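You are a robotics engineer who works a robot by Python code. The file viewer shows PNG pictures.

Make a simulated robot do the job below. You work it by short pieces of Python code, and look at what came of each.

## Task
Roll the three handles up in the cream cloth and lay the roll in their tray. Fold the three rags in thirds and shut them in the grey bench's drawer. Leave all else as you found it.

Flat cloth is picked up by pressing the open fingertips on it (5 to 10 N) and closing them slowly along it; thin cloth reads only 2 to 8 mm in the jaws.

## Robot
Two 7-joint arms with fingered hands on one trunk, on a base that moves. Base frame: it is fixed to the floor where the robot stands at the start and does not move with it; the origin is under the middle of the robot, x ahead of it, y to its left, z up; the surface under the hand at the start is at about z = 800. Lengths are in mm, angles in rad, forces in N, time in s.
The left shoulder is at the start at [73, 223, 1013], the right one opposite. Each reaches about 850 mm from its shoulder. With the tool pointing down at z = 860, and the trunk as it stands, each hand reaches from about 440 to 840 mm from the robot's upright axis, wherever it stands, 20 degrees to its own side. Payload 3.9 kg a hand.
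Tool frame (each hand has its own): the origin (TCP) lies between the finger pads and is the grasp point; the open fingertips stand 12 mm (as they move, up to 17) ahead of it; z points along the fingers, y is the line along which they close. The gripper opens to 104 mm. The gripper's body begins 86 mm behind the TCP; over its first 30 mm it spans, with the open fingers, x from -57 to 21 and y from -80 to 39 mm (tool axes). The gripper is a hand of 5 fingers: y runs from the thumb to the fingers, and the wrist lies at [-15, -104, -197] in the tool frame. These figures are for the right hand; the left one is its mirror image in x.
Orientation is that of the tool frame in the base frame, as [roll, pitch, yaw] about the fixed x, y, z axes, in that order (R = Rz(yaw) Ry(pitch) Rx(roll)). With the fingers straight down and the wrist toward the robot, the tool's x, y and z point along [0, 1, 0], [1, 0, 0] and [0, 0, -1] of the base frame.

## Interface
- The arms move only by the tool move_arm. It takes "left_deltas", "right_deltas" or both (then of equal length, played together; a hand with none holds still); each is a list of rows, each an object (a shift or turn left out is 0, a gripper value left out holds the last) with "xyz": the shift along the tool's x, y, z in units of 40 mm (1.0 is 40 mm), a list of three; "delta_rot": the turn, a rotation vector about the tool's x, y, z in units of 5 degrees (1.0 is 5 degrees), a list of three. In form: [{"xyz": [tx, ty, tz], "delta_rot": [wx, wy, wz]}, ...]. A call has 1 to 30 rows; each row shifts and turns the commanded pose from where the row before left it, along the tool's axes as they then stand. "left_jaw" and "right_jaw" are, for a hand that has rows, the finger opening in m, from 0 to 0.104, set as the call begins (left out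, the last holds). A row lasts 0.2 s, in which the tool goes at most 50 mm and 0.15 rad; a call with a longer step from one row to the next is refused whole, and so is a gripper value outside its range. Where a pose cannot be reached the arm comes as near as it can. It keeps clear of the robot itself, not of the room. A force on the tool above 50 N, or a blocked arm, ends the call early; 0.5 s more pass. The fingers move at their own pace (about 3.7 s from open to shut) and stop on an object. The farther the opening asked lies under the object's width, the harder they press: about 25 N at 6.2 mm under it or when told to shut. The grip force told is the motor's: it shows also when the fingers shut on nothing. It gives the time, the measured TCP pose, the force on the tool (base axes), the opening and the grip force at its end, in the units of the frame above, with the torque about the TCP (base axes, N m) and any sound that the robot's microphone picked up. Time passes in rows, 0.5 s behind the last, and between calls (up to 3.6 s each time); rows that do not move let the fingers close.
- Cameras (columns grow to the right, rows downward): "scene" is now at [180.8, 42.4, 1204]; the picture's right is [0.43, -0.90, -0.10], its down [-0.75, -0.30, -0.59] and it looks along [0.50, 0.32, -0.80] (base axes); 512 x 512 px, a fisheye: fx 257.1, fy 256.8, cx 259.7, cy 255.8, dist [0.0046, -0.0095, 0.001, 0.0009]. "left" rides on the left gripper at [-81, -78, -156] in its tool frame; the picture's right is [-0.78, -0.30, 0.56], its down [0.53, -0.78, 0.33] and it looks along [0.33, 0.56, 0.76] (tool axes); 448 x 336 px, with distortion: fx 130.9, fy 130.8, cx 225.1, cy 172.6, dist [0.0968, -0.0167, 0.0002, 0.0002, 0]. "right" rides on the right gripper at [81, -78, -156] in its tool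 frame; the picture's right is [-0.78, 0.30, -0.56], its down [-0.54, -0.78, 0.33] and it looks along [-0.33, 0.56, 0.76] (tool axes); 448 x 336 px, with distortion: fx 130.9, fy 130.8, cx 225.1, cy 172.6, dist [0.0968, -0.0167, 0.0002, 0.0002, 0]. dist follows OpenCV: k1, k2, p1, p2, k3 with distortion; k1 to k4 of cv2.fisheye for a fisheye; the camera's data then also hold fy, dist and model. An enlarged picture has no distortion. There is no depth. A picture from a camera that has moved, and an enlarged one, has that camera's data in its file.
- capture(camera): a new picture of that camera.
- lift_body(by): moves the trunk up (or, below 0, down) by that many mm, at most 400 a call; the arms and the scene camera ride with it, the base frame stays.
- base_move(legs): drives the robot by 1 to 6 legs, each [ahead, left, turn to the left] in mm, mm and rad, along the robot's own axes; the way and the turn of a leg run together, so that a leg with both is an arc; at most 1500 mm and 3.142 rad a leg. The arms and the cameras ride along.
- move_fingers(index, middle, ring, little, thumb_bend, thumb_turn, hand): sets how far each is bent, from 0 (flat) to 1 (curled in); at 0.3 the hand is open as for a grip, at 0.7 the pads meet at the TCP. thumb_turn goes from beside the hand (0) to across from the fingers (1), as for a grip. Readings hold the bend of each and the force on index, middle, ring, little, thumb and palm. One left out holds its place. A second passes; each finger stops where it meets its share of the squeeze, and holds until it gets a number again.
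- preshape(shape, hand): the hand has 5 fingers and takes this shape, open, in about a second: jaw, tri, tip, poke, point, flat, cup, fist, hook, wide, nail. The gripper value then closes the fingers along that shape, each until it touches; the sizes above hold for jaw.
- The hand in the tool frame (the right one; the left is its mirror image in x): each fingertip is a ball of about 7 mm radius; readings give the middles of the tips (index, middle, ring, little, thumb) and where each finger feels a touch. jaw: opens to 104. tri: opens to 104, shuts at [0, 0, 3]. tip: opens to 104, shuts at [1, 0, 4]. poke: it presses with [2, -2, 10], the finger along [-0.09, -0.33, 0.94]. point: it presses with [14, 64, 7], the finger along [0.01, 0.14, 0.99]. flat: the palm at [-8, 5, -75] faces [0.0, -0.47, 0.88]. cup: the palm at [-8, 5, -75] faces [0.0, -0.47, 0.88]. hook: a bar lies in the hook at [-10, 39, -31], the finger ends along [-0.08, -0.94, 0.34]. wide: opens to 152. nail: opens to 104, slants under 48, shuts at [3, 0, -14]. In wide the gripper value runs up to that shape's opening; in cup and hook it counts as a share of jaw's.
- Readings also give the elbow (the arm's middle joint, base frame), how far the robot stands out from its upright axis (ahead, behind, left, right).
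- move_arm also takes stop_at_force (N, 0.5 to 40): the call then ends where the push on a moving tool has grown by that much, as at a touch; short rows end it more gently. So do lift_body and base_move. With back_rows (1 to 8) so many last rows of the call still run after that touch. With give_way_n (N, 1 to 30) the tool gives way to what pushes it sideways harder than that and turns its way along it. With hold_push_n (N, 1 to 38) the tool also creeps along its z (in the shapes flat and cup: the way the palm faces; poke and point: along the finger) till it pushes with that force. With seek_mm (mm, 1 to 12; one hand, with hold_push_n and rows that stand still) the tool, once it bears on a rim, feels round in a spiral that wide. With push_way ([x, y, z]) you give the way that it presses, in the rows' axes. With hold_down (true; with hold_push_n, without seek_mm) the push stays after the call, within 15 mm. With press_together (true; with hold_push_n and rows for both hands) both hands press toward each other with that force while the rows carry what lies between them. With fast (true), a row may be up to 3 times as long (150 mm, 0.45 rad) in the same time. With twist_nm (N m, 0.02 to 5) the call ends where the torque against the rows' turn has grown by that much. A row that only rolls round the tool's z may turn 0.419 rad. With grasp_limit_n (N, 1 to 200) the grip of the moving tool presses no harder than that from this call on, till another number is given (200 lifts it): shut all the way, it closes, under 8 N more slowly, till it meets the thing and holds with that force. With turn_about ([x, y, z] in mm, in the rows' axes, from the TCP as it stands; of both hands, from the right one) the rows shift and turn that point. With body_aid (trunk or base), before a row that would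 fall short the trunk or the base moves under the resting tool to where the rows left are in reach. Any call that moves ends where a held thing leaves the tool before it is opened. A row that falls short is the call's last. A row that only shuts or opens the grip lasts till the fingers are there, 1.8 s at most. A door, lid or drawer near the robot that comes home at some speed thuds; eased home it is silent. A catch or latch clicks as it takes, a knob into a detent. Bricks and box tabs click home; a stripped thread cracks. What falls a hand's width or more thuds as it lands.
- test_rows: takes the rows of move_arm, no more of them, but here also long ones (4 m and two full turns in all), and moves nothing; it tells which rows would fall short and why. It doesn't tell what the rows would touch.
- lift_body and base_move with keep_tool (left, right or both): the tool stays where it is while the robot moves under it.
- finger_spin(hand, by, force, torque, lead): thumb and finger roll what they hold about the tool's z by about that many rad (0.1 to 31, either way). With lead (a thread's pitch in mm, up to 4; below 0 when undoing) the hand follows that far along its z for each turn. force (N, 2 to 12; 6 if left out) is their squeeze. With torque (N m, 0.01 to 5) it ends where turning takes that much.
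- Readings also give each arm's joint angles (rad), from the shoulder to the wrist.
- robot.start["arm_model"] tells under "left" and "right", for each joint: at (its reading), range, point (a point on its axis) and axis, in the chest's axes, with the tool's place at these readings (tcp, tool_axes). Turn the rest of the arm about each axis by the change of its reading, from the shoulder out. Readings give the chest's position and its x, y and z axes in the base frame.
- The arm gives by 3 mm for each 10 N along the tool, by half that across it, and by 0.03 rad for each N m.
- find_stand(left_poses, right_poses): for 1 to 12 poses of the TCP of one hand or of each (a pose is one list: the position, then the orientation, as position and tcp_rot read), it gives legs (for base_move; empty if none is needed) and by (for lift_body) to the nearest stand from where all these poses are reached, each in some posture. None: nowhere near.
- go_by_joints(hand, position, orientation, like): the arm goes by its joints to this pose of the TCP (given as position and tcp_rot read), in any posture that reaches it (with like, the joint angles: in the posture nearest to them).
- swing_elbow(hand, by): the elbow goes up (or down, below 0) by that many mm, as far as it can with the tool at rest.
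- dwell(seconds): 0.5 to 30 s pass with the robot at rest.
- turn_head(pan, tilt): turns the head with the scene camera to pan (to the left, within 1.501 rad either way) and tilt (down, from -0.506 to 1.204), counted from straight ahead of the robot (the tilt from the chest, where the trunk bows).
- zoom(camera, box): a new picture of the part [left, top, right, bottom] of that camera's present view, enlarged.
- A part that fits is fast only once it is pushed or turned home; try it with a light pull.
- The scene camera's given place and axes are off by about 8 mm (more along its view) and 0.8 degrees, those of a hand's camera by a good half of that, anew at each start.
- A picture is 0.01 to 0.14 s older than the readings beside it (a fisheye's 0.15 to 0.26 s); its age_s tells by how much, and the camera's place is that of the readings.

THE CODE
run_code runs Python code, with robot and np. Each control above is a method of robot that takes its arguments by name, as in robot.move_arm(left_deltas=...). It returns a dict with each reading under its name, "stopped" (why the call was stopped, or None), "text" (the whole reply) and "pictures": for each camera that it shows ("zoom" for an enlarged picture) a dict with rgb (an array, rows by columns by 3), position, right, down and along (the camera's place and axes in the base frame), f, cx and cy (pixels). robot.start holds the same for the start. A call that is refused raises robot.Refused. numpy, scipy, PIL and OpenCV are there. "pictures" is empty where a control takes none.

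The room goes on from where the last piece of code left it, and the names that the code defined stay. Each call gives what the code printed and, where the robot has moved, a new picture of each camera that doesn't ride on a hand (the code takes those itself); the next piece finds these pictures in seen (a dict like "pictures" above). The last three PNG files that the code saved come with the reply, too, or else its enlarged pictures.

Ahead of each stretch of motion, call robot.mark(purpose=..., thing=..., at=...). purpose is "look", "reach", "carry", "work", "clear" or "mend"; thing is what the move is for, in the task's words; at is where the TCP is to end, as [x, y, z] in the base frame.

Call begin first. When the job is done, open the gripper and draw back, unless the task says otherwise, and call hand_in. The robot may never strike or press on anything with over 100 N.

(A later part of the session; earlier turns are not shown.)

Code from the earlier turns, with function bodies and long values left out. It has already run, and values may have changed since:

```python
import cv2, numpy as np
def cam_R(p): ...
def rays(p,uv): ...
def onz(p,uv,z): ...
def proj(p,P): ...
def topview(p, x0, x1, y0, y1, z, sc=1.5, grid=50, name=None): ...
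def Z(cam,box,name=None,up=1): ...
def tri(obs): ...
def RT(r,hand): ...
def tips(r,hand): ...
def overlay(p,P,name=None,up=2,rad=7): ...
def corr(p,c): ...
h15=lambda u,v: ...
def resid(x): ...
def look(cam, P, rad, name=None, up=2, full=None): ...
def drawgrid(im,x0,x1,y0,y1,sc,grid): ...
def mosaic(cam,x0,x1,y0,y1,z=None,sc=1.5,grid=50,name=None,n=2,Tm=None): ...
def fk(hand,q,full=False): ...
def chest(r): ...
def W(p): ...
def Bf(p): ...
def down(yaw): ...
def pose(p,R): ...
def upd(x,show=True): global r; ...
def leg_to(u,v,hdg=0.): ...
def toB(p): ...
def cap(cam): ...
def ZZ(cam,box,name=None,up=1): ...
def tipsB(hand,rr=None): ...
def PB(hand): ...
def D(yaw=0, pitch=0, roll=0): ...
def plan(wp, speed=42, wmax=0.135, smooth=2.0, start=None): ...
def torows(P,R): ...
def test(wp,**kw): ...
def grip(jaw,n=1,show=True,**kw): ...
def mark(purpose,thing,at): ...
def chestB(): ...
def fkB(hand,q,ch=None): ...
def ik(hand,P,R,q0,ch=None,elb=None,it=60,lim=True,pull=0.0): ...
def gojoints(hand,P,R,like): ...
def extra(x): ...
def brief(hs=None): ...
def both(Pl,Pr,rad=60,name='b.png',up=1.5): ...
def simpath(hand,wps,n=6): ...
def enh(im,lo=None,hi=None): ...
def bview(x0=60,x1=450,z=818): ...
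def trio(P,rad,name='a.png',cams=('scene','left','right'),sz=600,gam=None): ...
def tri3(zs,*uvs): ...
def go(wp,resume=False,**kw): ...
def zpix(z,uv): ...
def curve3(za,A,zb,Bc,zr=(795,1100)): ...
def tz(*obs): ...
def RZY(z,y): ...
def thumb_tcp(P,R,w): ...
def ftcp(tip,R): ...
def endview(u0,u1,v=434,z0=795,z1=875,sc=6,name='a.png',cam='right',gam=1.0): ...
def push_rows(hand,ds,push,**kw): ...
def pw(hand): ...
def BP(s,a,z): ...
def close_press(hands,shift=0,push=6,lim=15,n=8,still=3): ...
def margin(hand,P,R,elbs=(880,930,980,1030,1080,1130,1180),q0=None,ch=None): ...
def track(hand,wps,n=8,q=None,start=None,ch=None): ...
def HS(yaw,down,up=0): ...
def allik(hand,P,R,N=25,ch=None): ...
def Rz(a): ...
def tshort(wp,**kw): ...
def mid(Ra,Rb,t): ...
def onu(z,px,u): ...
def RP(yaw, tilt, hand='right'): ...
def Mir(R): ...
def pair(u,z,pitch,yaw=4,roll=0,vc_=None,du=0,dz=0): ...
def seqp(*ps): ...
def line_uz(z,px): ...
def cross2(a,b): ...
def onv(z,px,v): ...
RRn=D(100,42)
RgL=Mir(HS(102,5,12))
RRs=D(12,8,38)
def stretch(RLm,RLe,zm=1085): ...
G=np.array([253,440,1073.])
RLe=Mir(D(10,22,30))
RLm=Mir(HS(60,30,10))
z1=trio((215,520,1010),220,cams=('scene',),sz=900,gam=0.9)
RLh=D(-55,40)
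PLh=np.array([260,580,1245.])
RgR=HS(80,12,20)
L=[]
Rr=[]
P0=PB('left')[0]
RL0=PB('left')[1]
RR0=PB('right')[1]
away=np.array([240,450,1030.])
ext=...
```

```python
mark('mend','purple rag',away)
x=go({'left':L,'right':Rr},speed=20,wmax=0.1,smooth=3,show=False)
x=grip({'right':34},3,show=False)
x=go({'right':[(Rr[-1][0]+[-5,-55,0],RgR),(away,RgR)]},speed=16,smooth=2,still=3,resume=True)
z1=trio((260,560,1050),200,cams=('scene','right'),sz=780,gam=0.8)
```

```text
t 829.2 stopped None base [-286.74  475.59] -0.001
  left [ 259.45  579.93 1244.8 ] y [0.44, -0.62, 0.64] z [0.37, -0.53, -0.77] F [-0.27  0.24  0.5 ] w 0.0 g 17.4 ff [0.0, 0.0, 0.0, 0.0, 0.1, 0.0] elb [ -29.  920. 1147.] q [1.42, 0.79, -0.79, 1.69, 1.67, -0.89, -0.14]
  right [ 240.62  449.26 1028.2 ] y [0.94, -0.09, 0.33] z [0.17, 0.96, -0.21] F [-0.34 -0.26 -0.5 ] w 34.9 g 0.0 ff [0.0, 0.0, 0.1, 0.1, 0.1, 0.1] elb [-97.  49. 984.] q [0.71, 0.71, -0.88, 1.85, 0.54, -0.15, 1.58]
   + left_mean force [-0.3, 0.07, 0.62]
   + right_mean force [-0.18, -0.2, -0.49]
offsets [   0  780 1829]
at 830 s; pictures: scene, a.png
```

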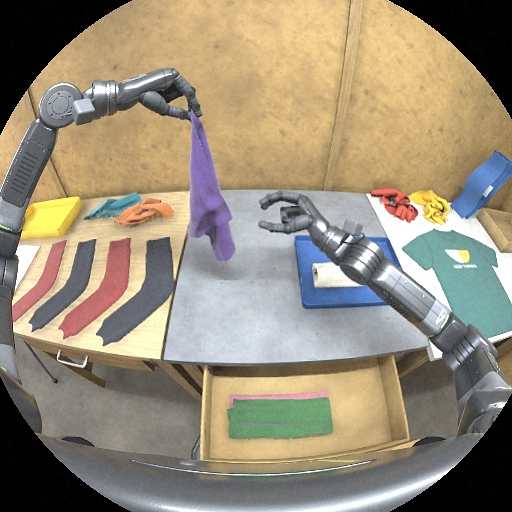

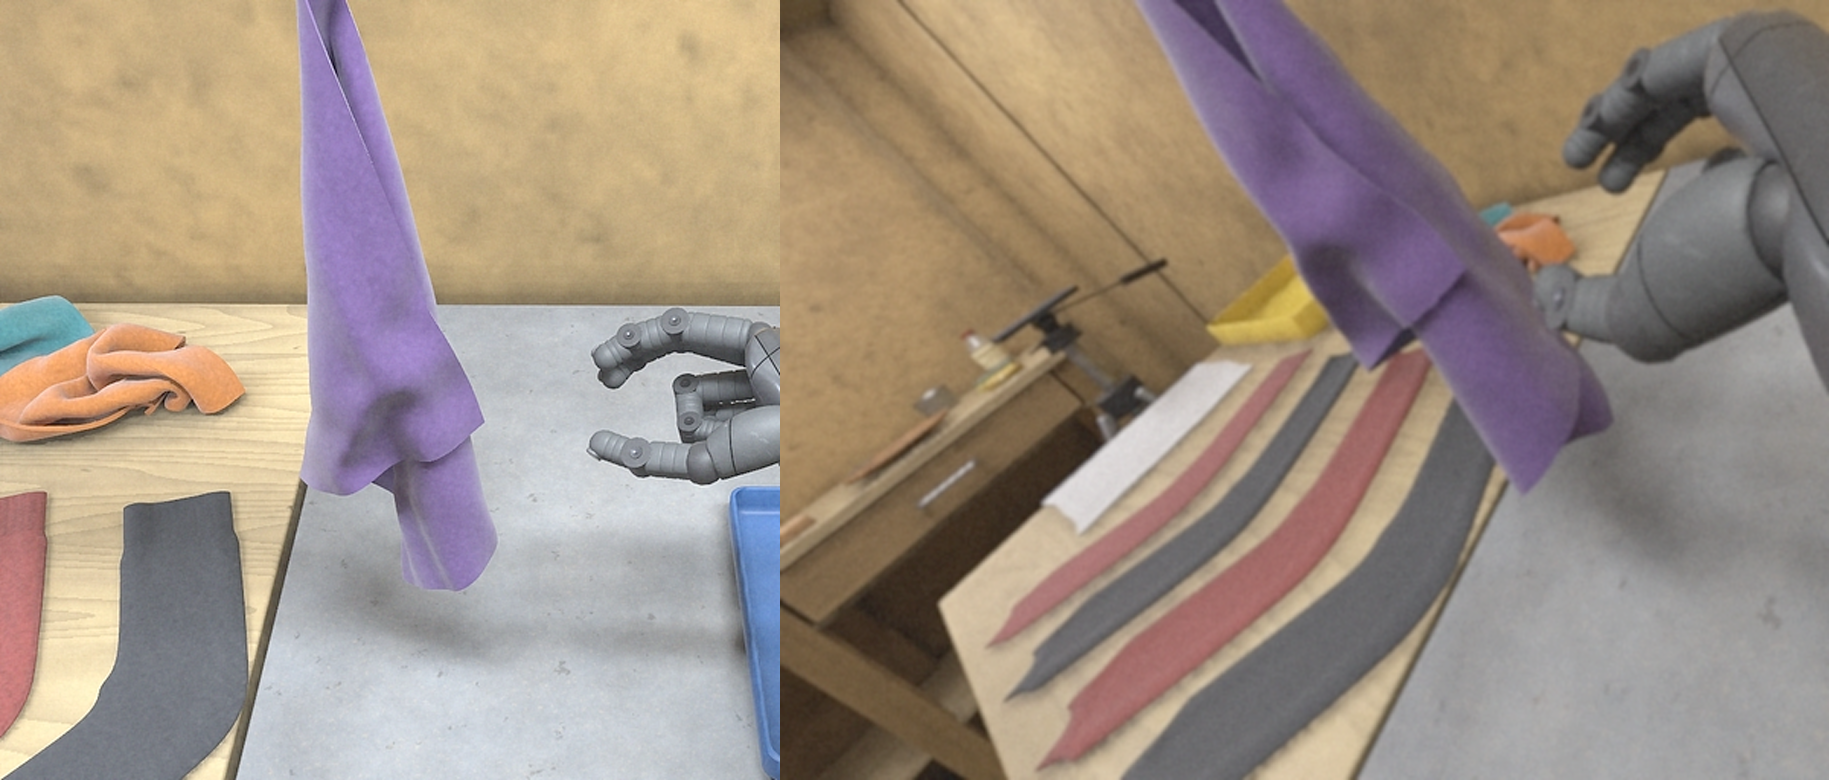

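```python
z1=trio((245,550,1015),65,cams=('scene','right'),sz=780,gam=0.8)
```

```text
offsets [   0  780 1829]
at 830 s; pictures: a.png
```

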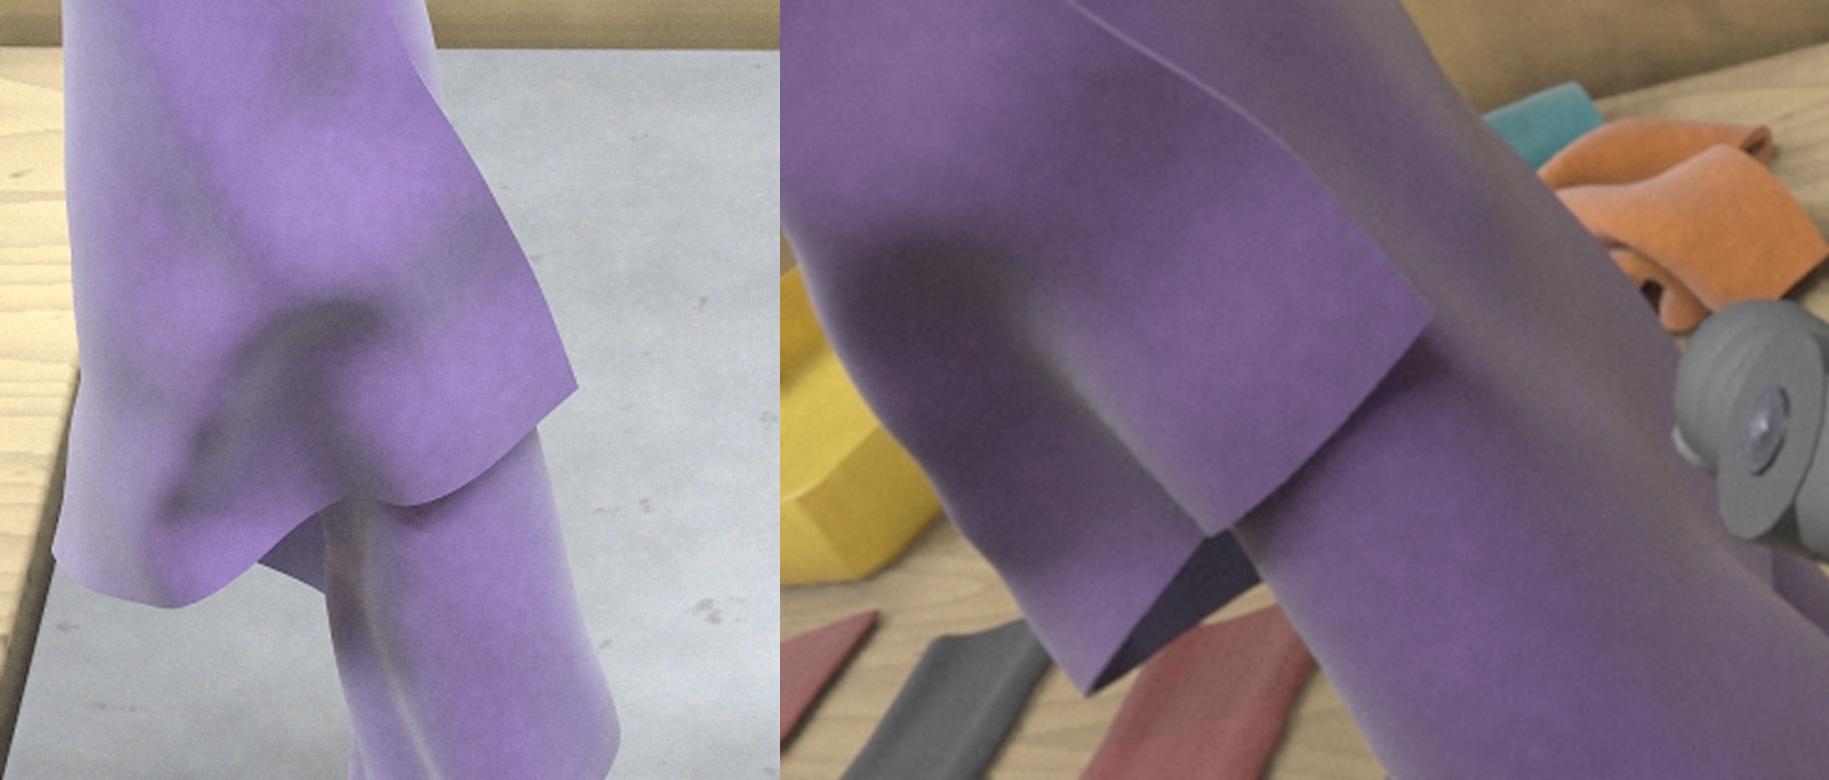

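```python
c_,e_=tri3(z1,(578,387),(1435,317)); print(c_,e_,np.linalg.norm(c_-PB('left')[0]))
print('hem',curve3(z1[0],[(540,421),(490,470),(440,497),(405,505)],z1[1],[(1435,317),(1380,385),(1310,460),(1240,520),(1212,537)]).round(1))
print('edge',curve3(z1[0],[(555,325),(530,255),(480,165),(415,65)],z1[1],[(1435,317),(1370,235),(1290,148),(1200,80),(1070,0)]).round(1))
# body silhouettes
print('body right silhouette from head:',[onu(z1[0],[(545,450),(440,80)],u_).round().tolist() for u_ in (255,270,285)])
print('body far silhouette from hand:',[onv(z1[1],[(1620,260),(1480,120)],v_).round().tolist() for v_ in (545,560)])
print('body bottom',tri3(z1,(620,735),(1790,600)))
```

```text
[ 235.87  515.85 1020.65] [0.29 0.29] 234.3226366538063
hem [[ 231.   522.8 1017.     0.5]
 [ 220.2  531.5 1014.5    0.6]
 [ 215.7  540.4 1012.     0.4]
 [ 215.7  547.  1010.     0.1]]
edge [[ 237.2  519.2 1034.5    0. ]
 [ 236.3  522.4 1051.     0.3]
 [ 232.5  528.9 1073.     4.3]
 [ 249.4  540.7 1081.5   56.6]]
body right silhouette from head: [[[255.0, 526.0, 989.0], [255.0, 538.0, 1075.0]], [[270.0, 527.0, 976.0], [270.0, 540.0, 1064.0]], [[285.0, 529.0, 962.0], [285.0, 542.0, 1054.0]]]
body far silhouette from hand: [[[284.0, 545.0, 989.0], [279.0, 545.0, 1020.0]], [[296.0, 560.0, 981.0], [290.0, 560.0, 1014.0]]]
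body bottom (array([238.01, 512.46, 947.94]), array([16.1, 16.1]))
at 830 s; pictures: none, as the robot has not moved
```

```python
brief()
print(PB('left')); print(PB('right'))
print(tipsB('right'))
z=trio((236,516,1030),110,'a.png',cams=('scene','right','left'),sz=600)
```

```text
t 829.2 stopped None base [-286.74  475.59] -0.001
  left [ 259.45  579.93 1244.8 ] y [0.44, -0.62, 0.64] z [0.37, -0.53, -0.77] F [-0.27  0.24  0.5 ] w 0.0 g 17.4 ff [0.0, 0.0, 0.0, 0.0, 0.1, 0.0] elb [ -29.  920. 1147.] q [1.42, 0.79, -0.79, 1.69, 1.67, -0.89, -0.14]
  right [ 240.62  449.26 1028.2 ] y [0.94, -0.09, 0.33] z [0.17, 0.96, -0.21] F [-0.34 -0.26 -0.5 ] w 34.9 g 0.0 ff [0.0, 0.0, 0.1, 0.1, 0.1, 0.1] elb [-97.  49. 984.] q [0.71, 0.71, -0.88, 1.85, 0.54, -0.15, 1.58]
(array([ 259.45,  579.93, 1244.8 ]), array([[ 0.82,  0.44,  0.37],
       [ 0.58, -0.62, -0.53],
       [-0.  ,  0.64, -0.77]]))
(array([ 240.62,  449.26, 1028.2 ]), array([[-0.3 ,  0.94,  0.17],
       [ 0.26, -0.09,  0.96],
       [ 0.92,  0.33, -0.21]]))
[[ 261.62  452.89 1043.62]
 [ 266.51  448.49 1027.07]
 [ 232.03  390.65 1014.7 ]
 [ 233.05  381.63 1005.68]
 [ 217.74  454.51 1019.06]]
offsets [   0  600 1407 2214]
at 830 s; pictures: none, as the robot has not moved
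```

View a.png

```text
The path a.png is not an absolute path, it should start with `/`. Maybe you meant /a.png?
```

```python
import os; print(os.getcwd())
z=trio((236,516,1030),110,'a.png',cams=('scene','right'),sz=700)
z2=trio((250,560,1100),260,'b.png',cams=('scene','right'),sz=700)
```

```text
/workdir/runs/start0
offsets [   0  700 1642]
offsets [   0  700 1642]
at 830 s; pictures: a.png, b.png
```

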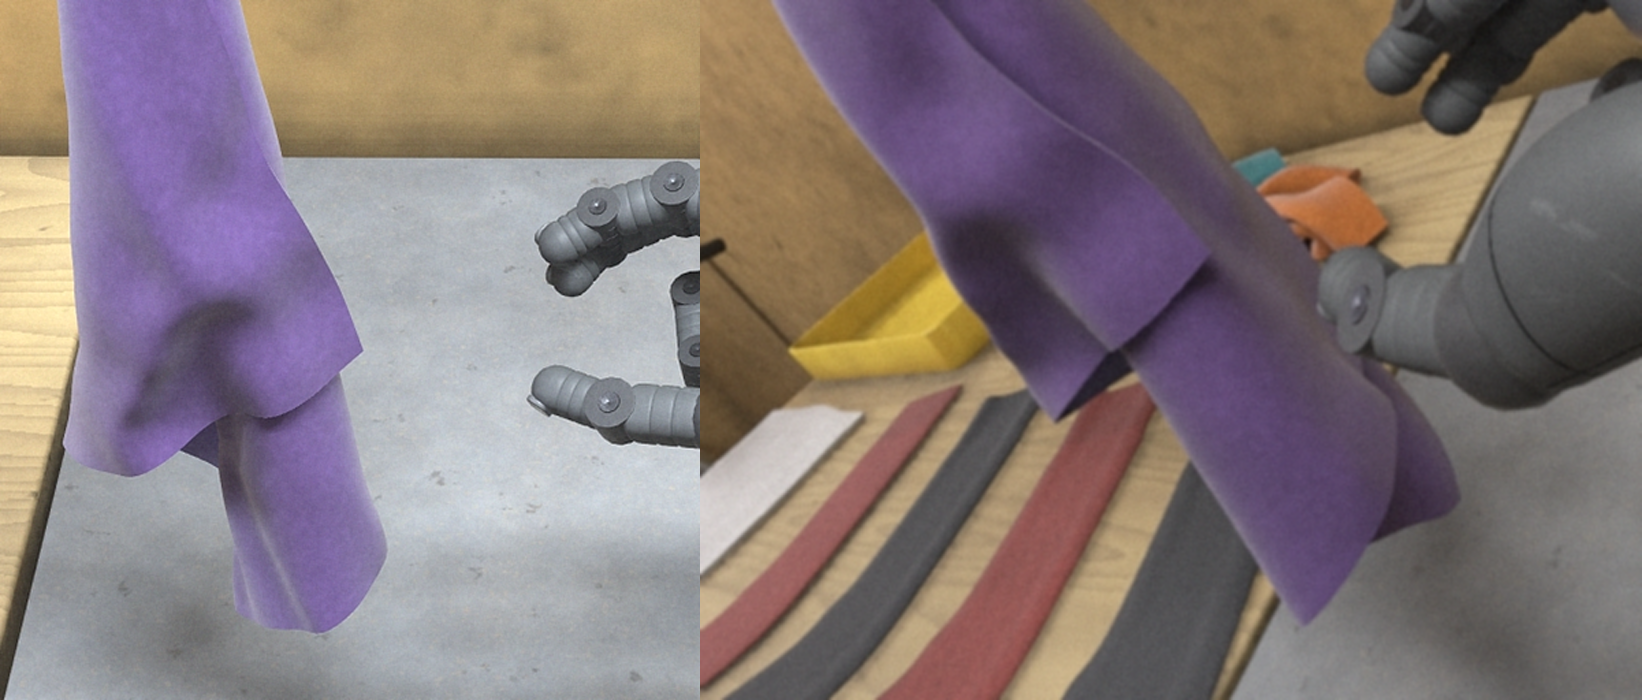

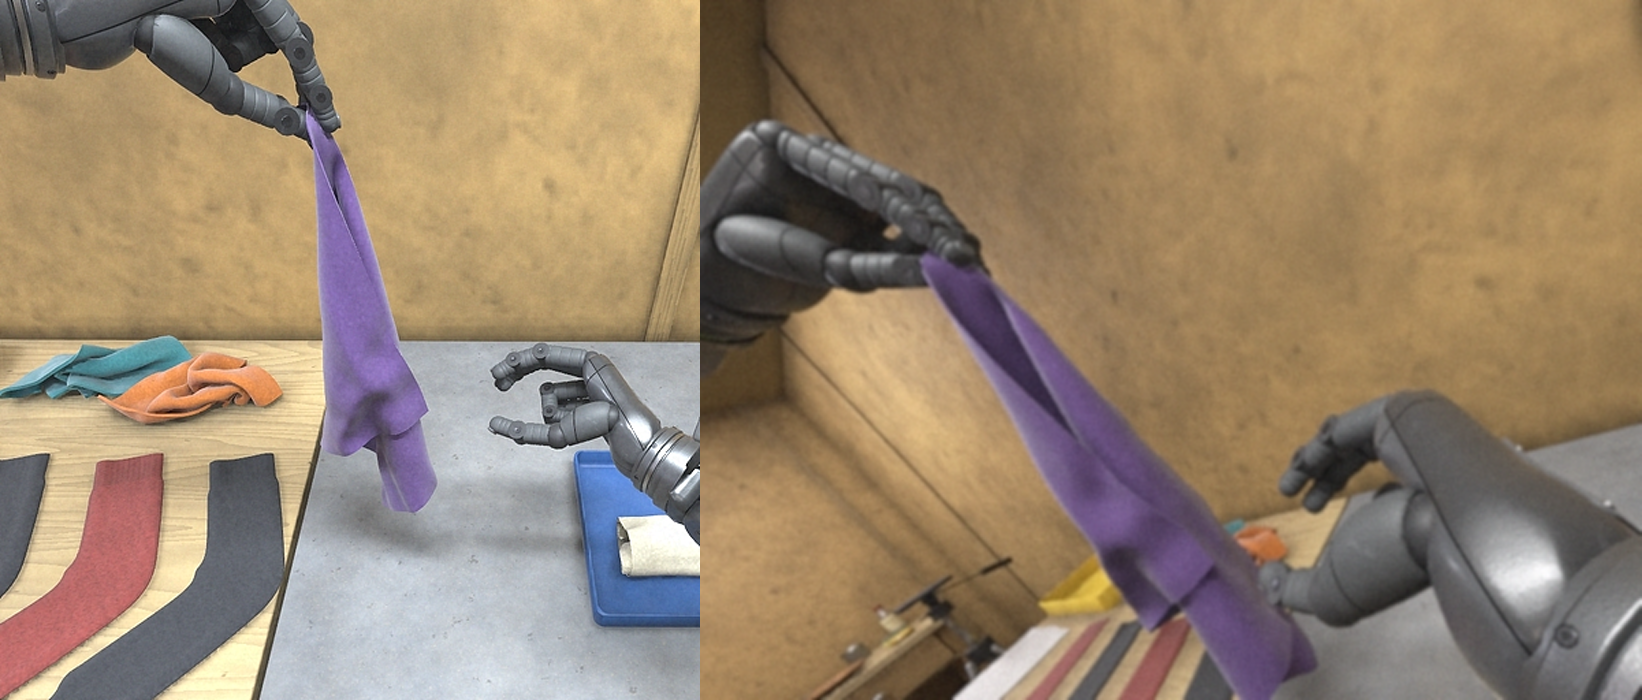

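```python
print(tz((z[0],(362,350)),(z[1],(1211,254))) if False else tri3(z,(362,350),(1211,254)))
for hd_ in (80,88,95,102):
    print(hd_,tshort({'right':[((236,490,1031),HS((80+hd_)/2,12,20)),((229,528,1032),HS(hd_,12,20))]},speed=20))
print([ (j['range']) for j in robot.start['arm_model']['right']['joints']] if 'joints' in robot.start['arm_model']['right'] else robot.start['arm_model']['right'].keys())
```

```text
(array([ 236.06,  516.25, 1020.5 ]), array([0.35, 0.35]))
6 every row is in reach
80 True
6 every row is in reach
88 True
6 every row is in reach
95 True
6 every row is in reach
102 True
dict_keys(['at', 'range', 'point', 'axis', 'slides', 'tcp', 'tool_axes'])
at 830 s; pictures: scene
```

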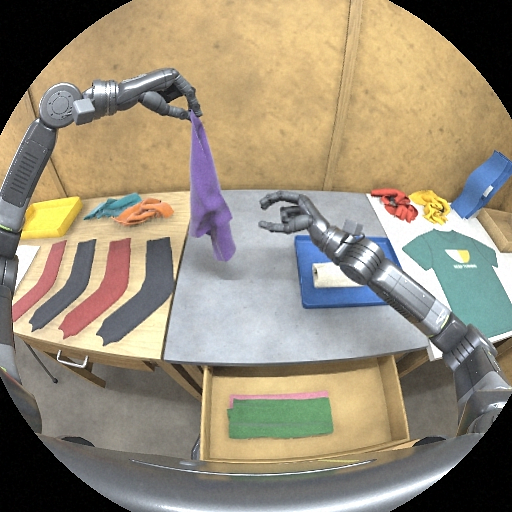

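```python
mark('reach','purple rag',(229,527,1032))
x=go({'right':[((235,492,1031),HS(90,12,20)),((229,527,1032),HS(95,12,20))]},speed=[22,12])
print(tipsB('right').round(1))
z=trio((230,527,1032),70,'a.png',cams=('scene','right'),sz=700)
```

```text
t 831.8 stopped None base [-286.74  475.59] -0.001
  left [ 259.49  580.22 1244.7 ] y [0.44, -0.62, 0.64] z [0.37, -0.53, -0.77] F [-0.09  0.11  0.6 ] w 0.0 g 18.2 ff [0.0, 0.0, 0.0, 0.1, 0.0, 0.1] elb [ -29.  920. 1147.] q [1.42, 0.79, -0.79, 1.69, 1.67, -0.89, -0.14]
  right [ 228.72  527.62 1031.9 ] y [0.93, 0.15, 0.33] z [-0.08, 0.98, -0.2] F [ 0.15 -0.42 -0.4 ] w 34.9 g 0.0 ff [0.1, 0.1, 0.0, 0.1, 0.0, 0.1] elb [ -26.   72. 1048.] q [1.1, 0.64, -1.35, 1.68, 0.68, 0.1, 1.64]
[[ 248.1  536.4 1047.4]
 [ 254.   533.5 1030.8]
 [ 235.4  468.9 1017.9]
 [ 238.7  460.5 1008.8]
 [ 205.3  526.9 1022.7]]
offsets [   0  700 1642]
at 832 s; pictures: scene, a.png
```

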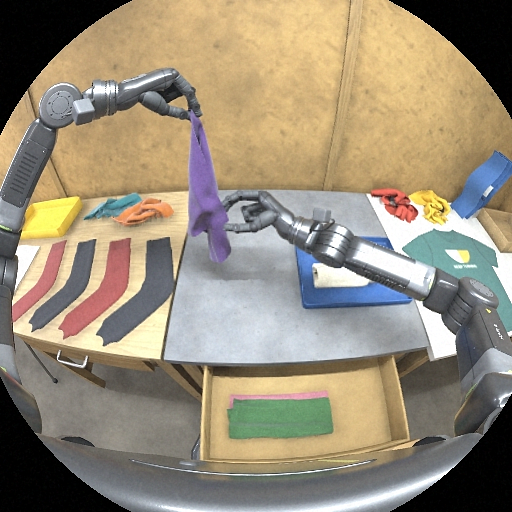

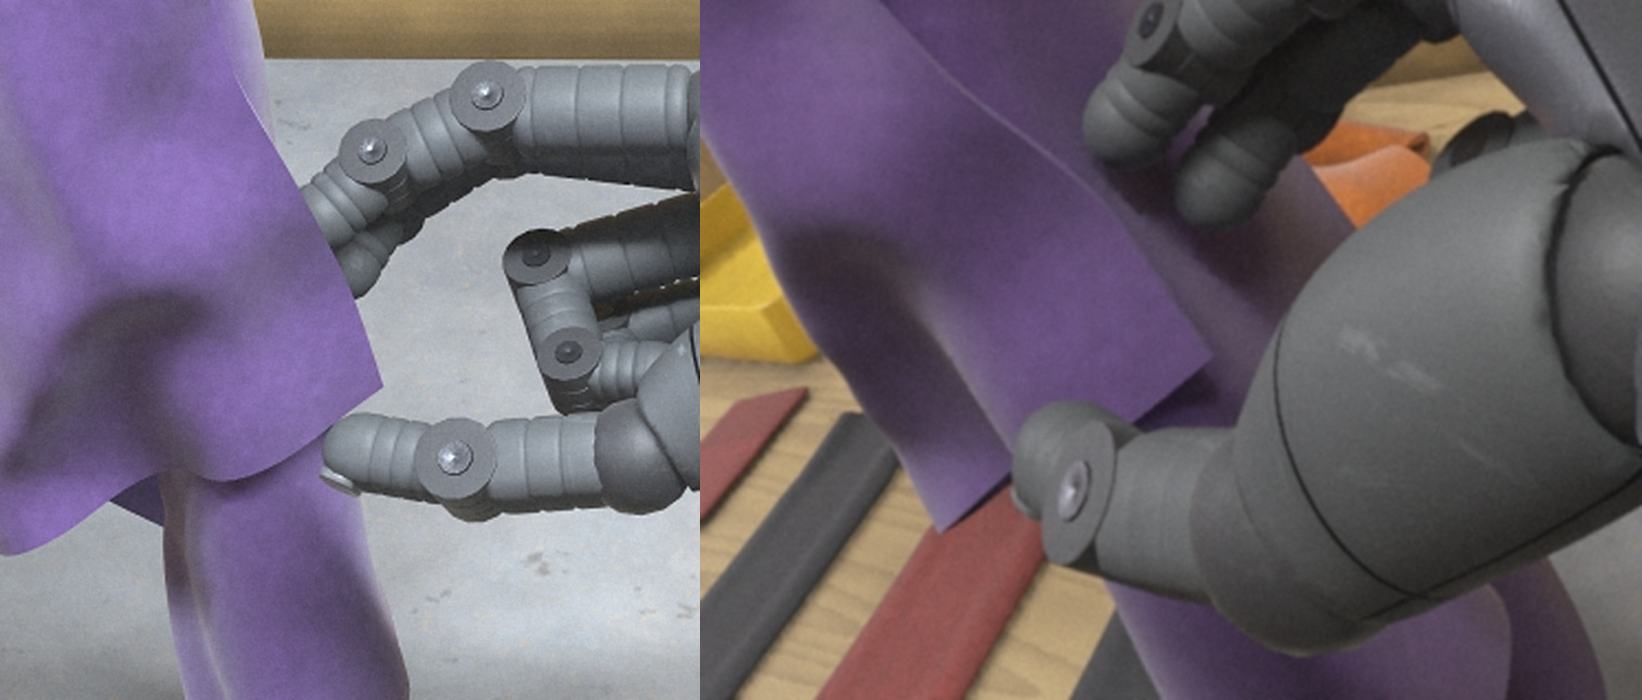

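```python
print(tri3(z,(383,386),(1213,356)))
print(curve3(z[0],[(356,298),(330,240),(290,170)],z[1],[(1213,356),(1135,245),(1085,185),(1020,135),(950,75)]) if True else '')
```

```text
(array([ 230.06,  523.41, 1019.55]), array([0.12, 0.12]))
[[ 231.34  527.2  1041.5     0.48]
 [ 229.12  530.73 1057.5     0.52]
 [ 230.33  536.98 1073.     12.08]]
at 832 s; pictures: none, as the robot has not moved
```

```python
mark('reach','purple rag',(219,540,1031))
x=go({'right':[((222,532,1031),HS(96,12,20)),((219,540,1031),HS(98,12,20))]},speed=8)
print(tipsB('right').round(1))
z=trio((225,535,1032),70,'a.png',cams=('scene','right'),sz=700)
```

```text
t 833.6 stopped None base [-286.74  475.59] -0.001
  left [ 259.5   580.32 1244.7 ] y [0.44, -0.62, 0.64] z [0.37, -0.53, -0.77] F [-0.07  0.21  0.7 ] w 0.0 g 18.0 ff [0.1, 0.0, 0.0, 0.1, 0.1, 0.1] elb [ -29.  920. 1147.] q [1.42, 0.79, -0.79, 1.69, 1.67, -0.89, -0.14]
  right [ 218.62  540.01 1031.7 ] y [0.92, 0.21, 0.34] z [-0.14, 0.97, -0.21] F [ 0.09 -0.11 -0.5 ] w 34.9 g 0.1 ff [0.1, 0.0, 0.1, 0.1, 0.1, 0.1] elb [ -14.   76. 1063.] q [1.17, 0.62, -1.45, 1.66, 0.68, 0.16, 1.68]
[[ 237.3  550.  1047.2]
 [ 243.4  547.4 1030.7]
 [ 229.   481.7 1018.2]
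 [ 232.8  473.4 1009.2]
 [ 195.3  537.8 1022.4]]
offsets [   0  700 1642]
at 834 s; pictures: scene, a.png
```

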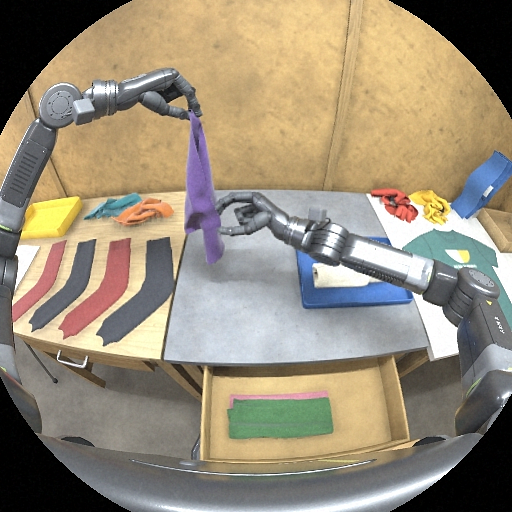

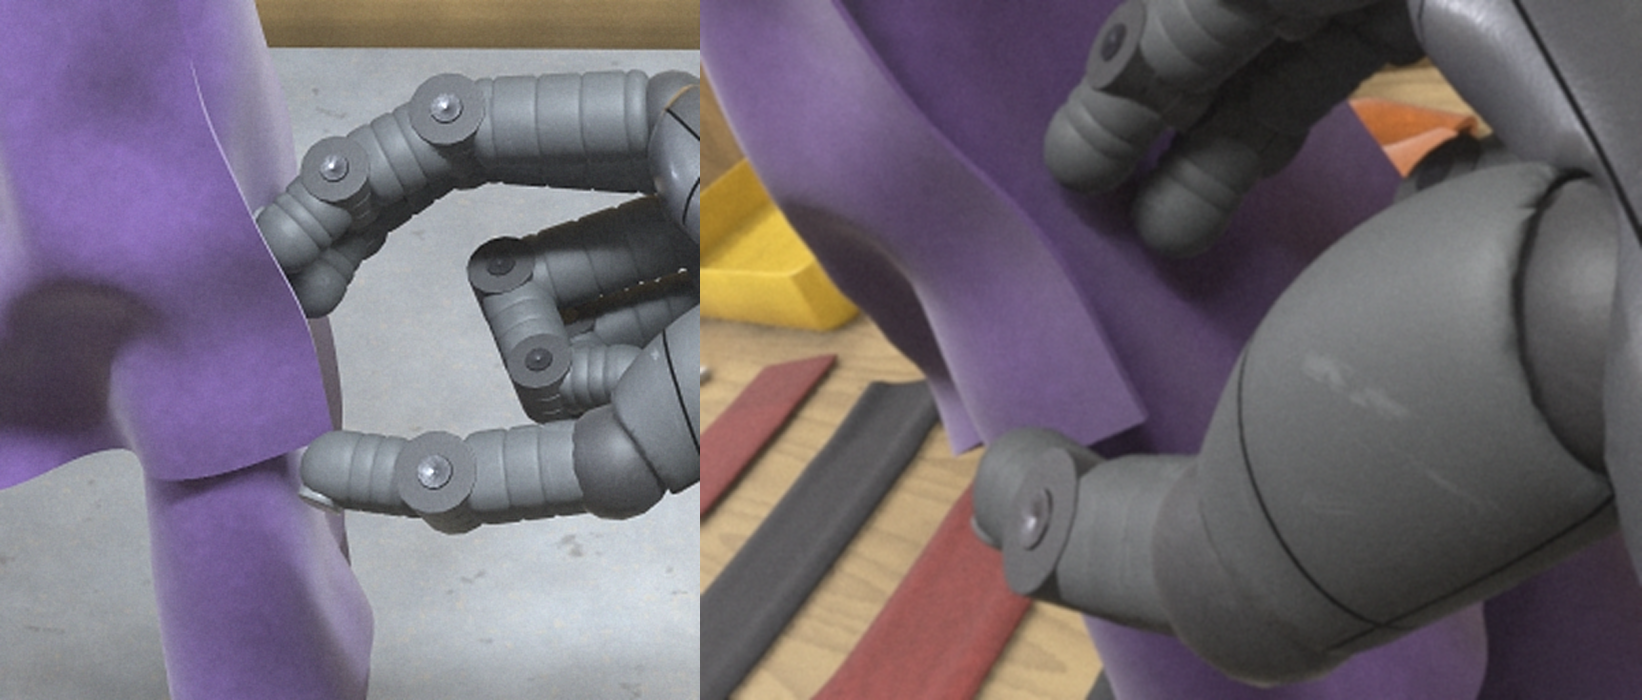

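```python
print(tri3(z,(331,436),(1146,421)))
print(curve3(z[0],[(320,365),(303,312),(272,255),(235,190),(205,115)],z[1],[(1146,421),(1092,325),(1035,228),(985,175),(935,125),(885,65),(840,5)]))
print(curve3(z[0],[(290,451),(240,468),(190,479),(160,478)],z[1],[(1146,421),(1092,445),(1040,460),(1000,462),(985,440)]))
zz=trio((230,545,1035),70,'b.png',cams=('left',),sz=700,gam=0.7)
zz2=trio((230,545,1035),130,'c.png',cams=('scene','right'),sz=700,gam=0.7)
```

```text
(array([ 216.28,  541.18, 1014.57]), array([0.53, 0.53]))
[[ 217.97  541.74 1031.5     0.32]
 [ 219.97  544.03 1043.5     0.18]
 [ 219.52  548.4  1058.      0.67]
 [ 219.39  553.54 1073.5     0.65]
 [ 224.22  557.92 1087.     15.31]]
[[ 197.91  546.36 1026.5     0.11]
 [ 202.14  557.77 1018.      0.54]
 [ 211.2   570.55 1006.5     2.62]
 [ 216.85  578.23 1001.5     0.1 ]]
offsets [  0 942]
offsets [   0  700 1642]
at 834 s; pictures: b.png, c.png
```

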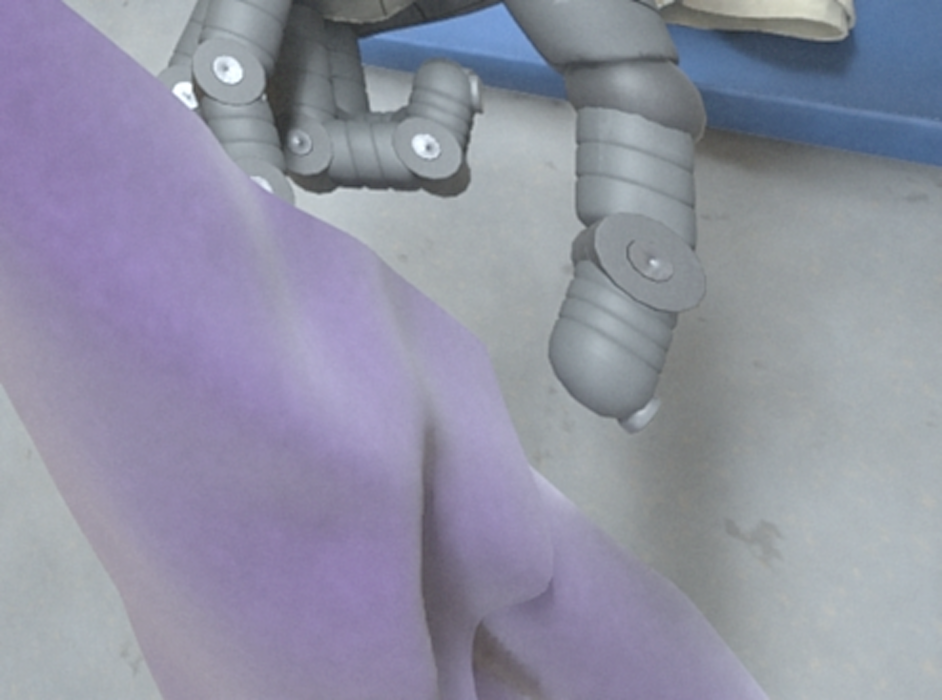

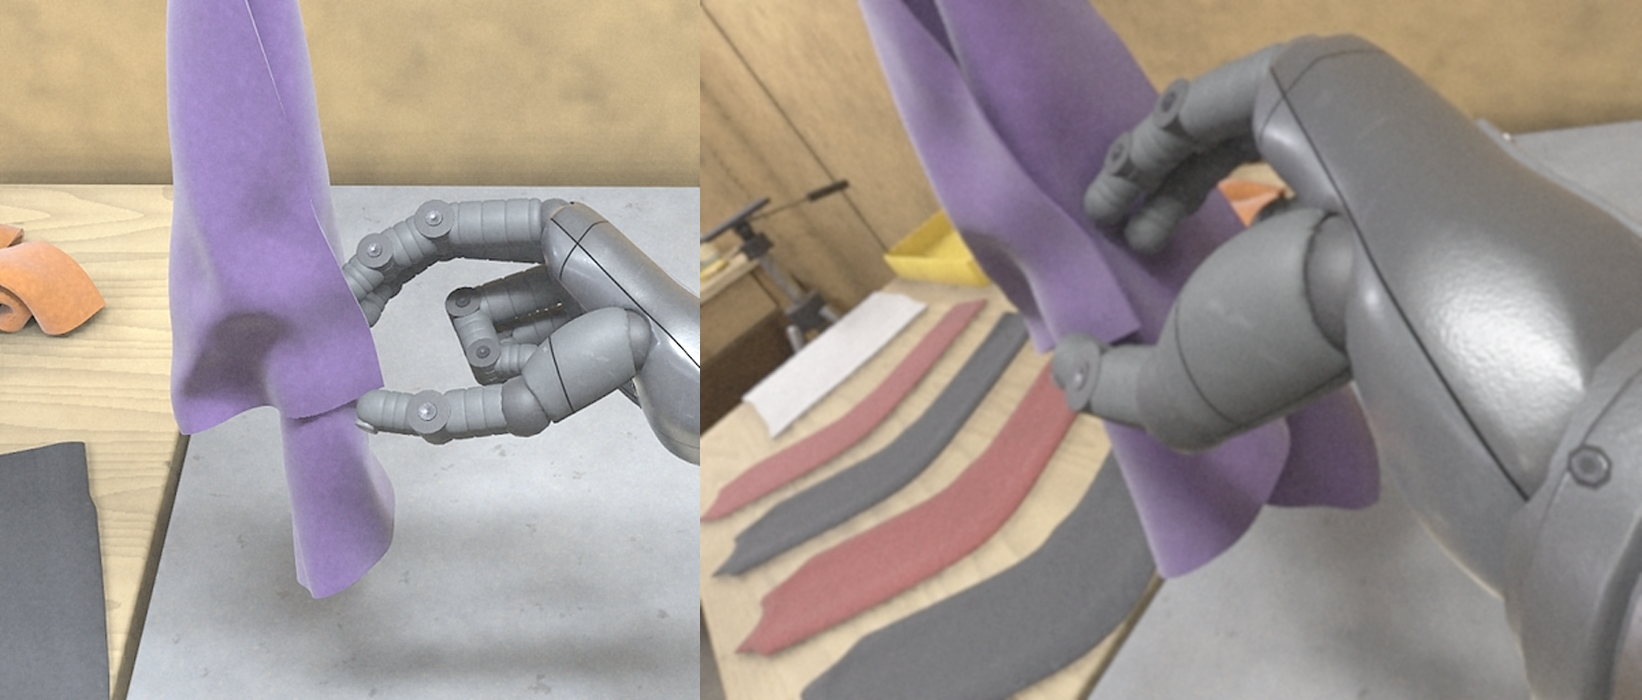

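```python
mark('mend','purple rag',(221,523,1032))
x=go({'right':[((221,523,1032),HS(98,12,12))]},speed=7)
print(tipsB('right').round(1))
z=trio((225,528,1032),70,'a.png',cams=('scene','right'),sz=700)
```

```text
t 835.9 stopped None base [-286.74  475.59] -0.001
  left [ 259.38  580.14 1244.8 ] y [0.44, -0.62, 0.64] z [0.37, -0.53, -0.77] F [-0.09  0.11  0.6 ] w 0.0 g 17.7 ff [0.0, 0.1, 0.0, 0.0, 0.1, 0.0] elb [ -29.  920. 1147.] q [1.42, 0.79, -0.79, 1.69, 1.67, -0.89, -0.14]
  right [ 221.77  522.97 1031.4 ] y [0.96, 0.18, 0.21] z [-0.13, 0.97, -0.21] F [-0.44 -0.25 -0.8 ] w 34.9 g 0.1 ff [0.1, 0.1, 0.1, 0.0, 0.0, 0.1] elb [ -18.   62. 1079.] q [1.22, 0.67, -1.49, 1.71, 0.75, 0.09, 1.77]
[[ 242.7  532.5 1044.1]
 [ 246.5  529.5 1026.9]
 [ 228.2  464.1 1017.7]
 [ 230.5  455.6 1008.4]
 [ 197.3  521.5 1025.4]]
offsets [   0  700 1642]
at 836 s; pictures: scene, a.png
```

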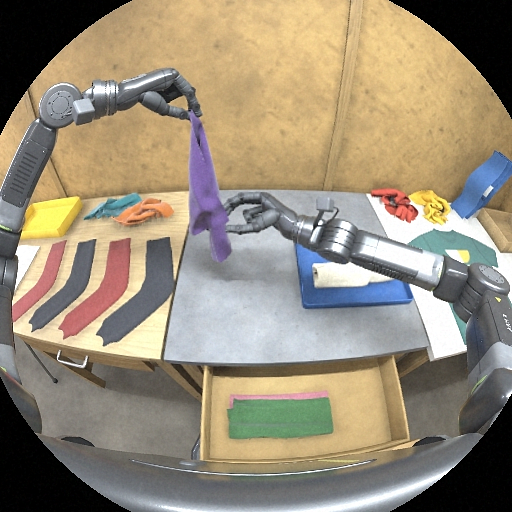

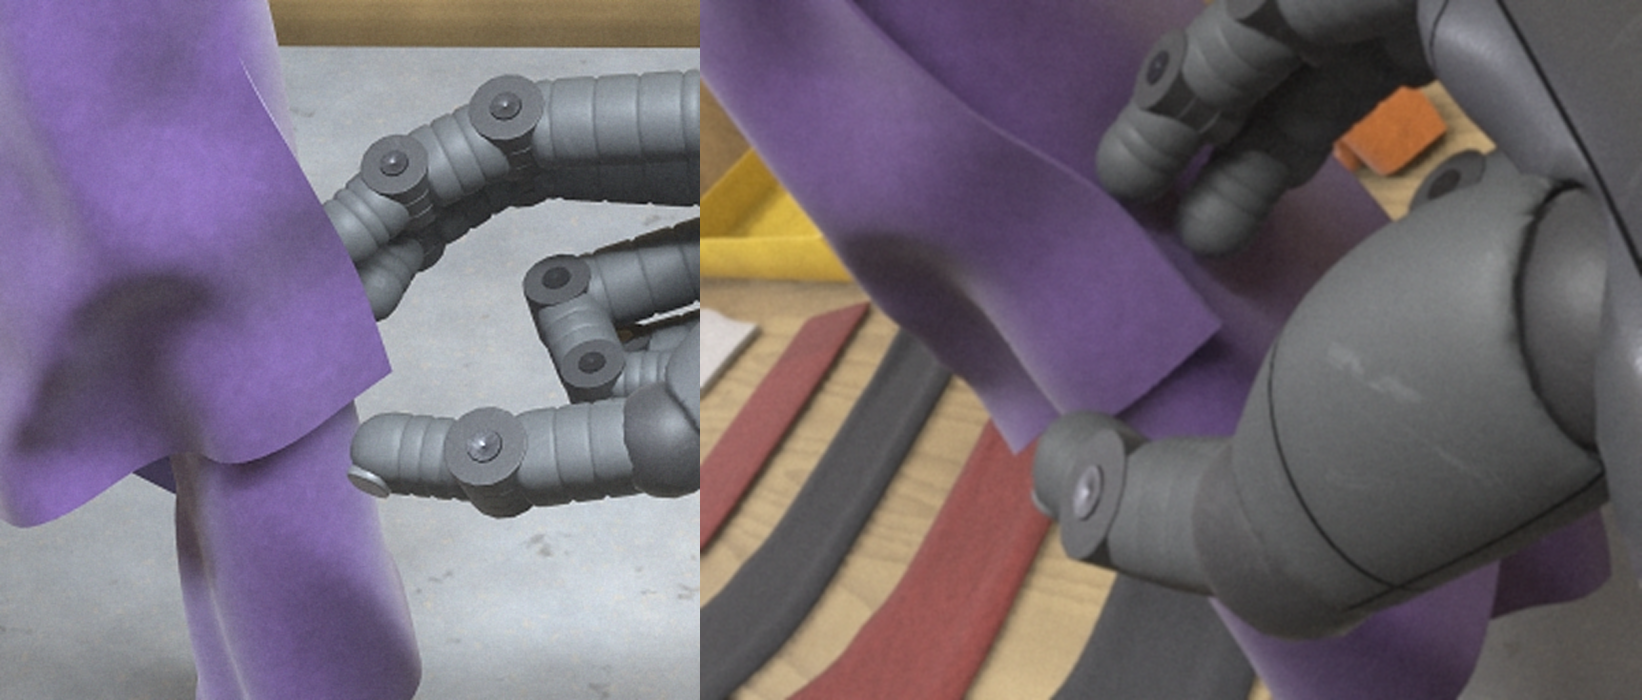

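```python
print(tri3(z,(391,372),(1222,325)))
print(curve3(z[0],[(376,322),(357,270),(325,210),(285,140)],z[1],[(1222,325),(1140,228),(1080,178),(1000,130),(930,75),(860,10)]))
print(curve3(z[0],[(355,398),(300,438),(255,461),(215,460)],z[1],[(1222,325),(1165,377),(1118,412),(1085,430),(1060,410)]))
```

```text
(array([ 229.64,  522.67, 1019.42]), array([0.06, 0.06]))
[[ 230.6   524.86 1032.      0.19]
 [ 231.03  527.65 1045.      0.36]
 [ 228.12  532.21 1062.      0.41]
 [ 226.51  537.97 1079.5     0.27]]
[[ 224.94  530.03 1016.5     0.06]
 [ 215.43  540.8  1014.      0.32]
 [ 211.2   549.88 1011.5     0.82]
 [ 222.34  560.52 1001.5     0.11]]
at 836 s; pictures: none, as the robot has not moved
```

```python
mark('reach','purple rag',(211,533,1031))
x=go({'right':[((211,533,1031),HS(98,12,10))]},speed=8)
print(tipsB('right').round(1))
z=trio((220,535,1032),70,'a.png',cams=('scene','right'),sz=700)
```

```text
t 837.5 stopped None base [-286.74  475.59] -0.001
  left [ 259.5   580.32 1244.7 ] y [0.44, -0.62, 0.64] z [0.37, -0.53, -0.77] F [-0.27  0.24  0.7 ] w 0.0 g 17.8 ff [0.0, 0.1, 0.1, 0.0, 0.1, 0.1] elb [ -29.  920. 1147.] q [1.42, 0.79, -0.79, 1.69, 1.67, -0.89, -0.14]
  right [ 210.56  532.98 1030.9 ] y [0.97, 0.17, 0.17] z [-0.13, 0.97, -0.2] F [ 0.17 -0.22 -0.5 ] w 34.9 g 0.2 ff [0.1, 0.1, 0.0, 0.0, 0.0, 0.0] elb [ -23.   64. 1064.] q [1.16, 0.66, -1.41, 1.76, 0.76, -0.0, 1.75]
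[[ 232.   542.4 1042.8]
 [ 235.1  539.3 1025.6]
 [ 216.   474.1 1017. ]
 [ 218.   465.6 1007.7]
 [ 185.9  531.7 1025.8]]
offsets [   0  700 1642]
at 838 s; pictures: scene, a.png
```

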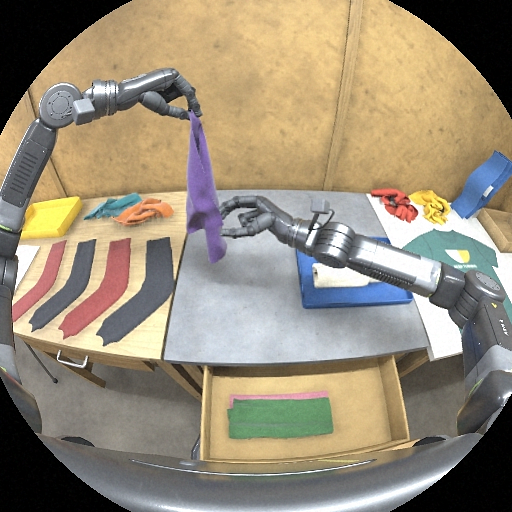

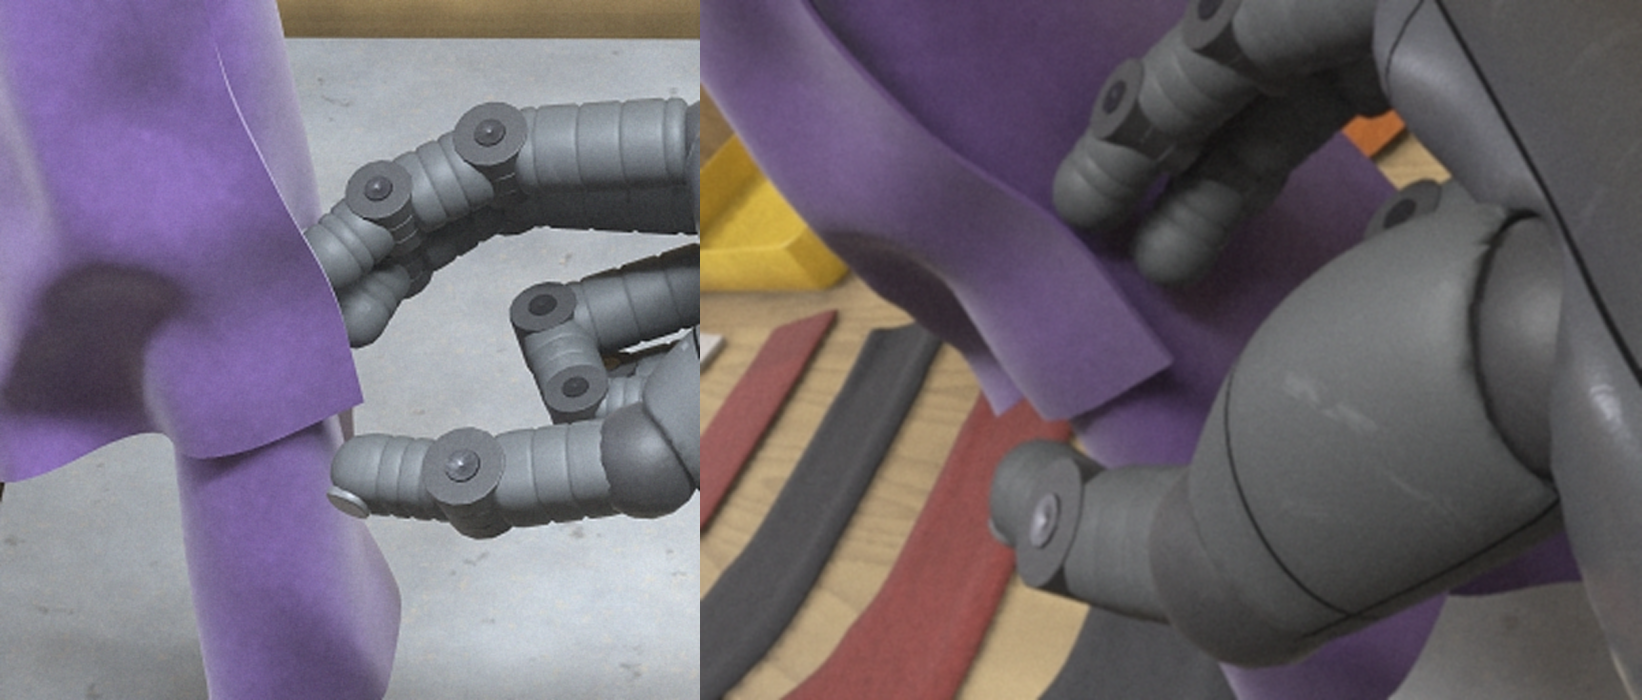

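```python
print(tri3(z,(362,402),(1172,363)))
print(curve3(z[0],[(349,340),(333,285),(302,225),(265,160)],z[1],[(1172,363),(1090,255),(1050,212),(985,170),(900,105),(815,15)]))
print(curve3(z[0],[(330,417),(290,436),(240,452),(200,457)],z[1],[(1172,363),(1120,395),(1075,418),(1050,420),(1020,395)]))
z2=trio((250,560,1060),230,'b.png',cams=('scene','right'),sz=800,gam=0.7)
z3=trio((240,560,1100),150,'c.png',cams=('left',),sz=700,gam=0.7)
```

```text
(array([ 218.34,  535.56, 1016.84]), array([0.24, 0.24]))
[[ 220.06  536.94 1032.5     0.53]
 [ 221.68  539.02 1045.5     0.26]
 [ 219.76  543.22 1062.      0.19]
 [ 219.69  548.54 1077.5     0.51]]
[[ 217.17  542.47 1014.      0.12]
 [ 212.94  550.57 1012.5     0.04]
 [ 206.97  560.17 1013.5     0.1 ]
 [ 222.1   572.47  998.      0.13]]
offsets [   0  800 1876]
offsets [  0 942]
at 838 s; pictures: b.png, c.png
```

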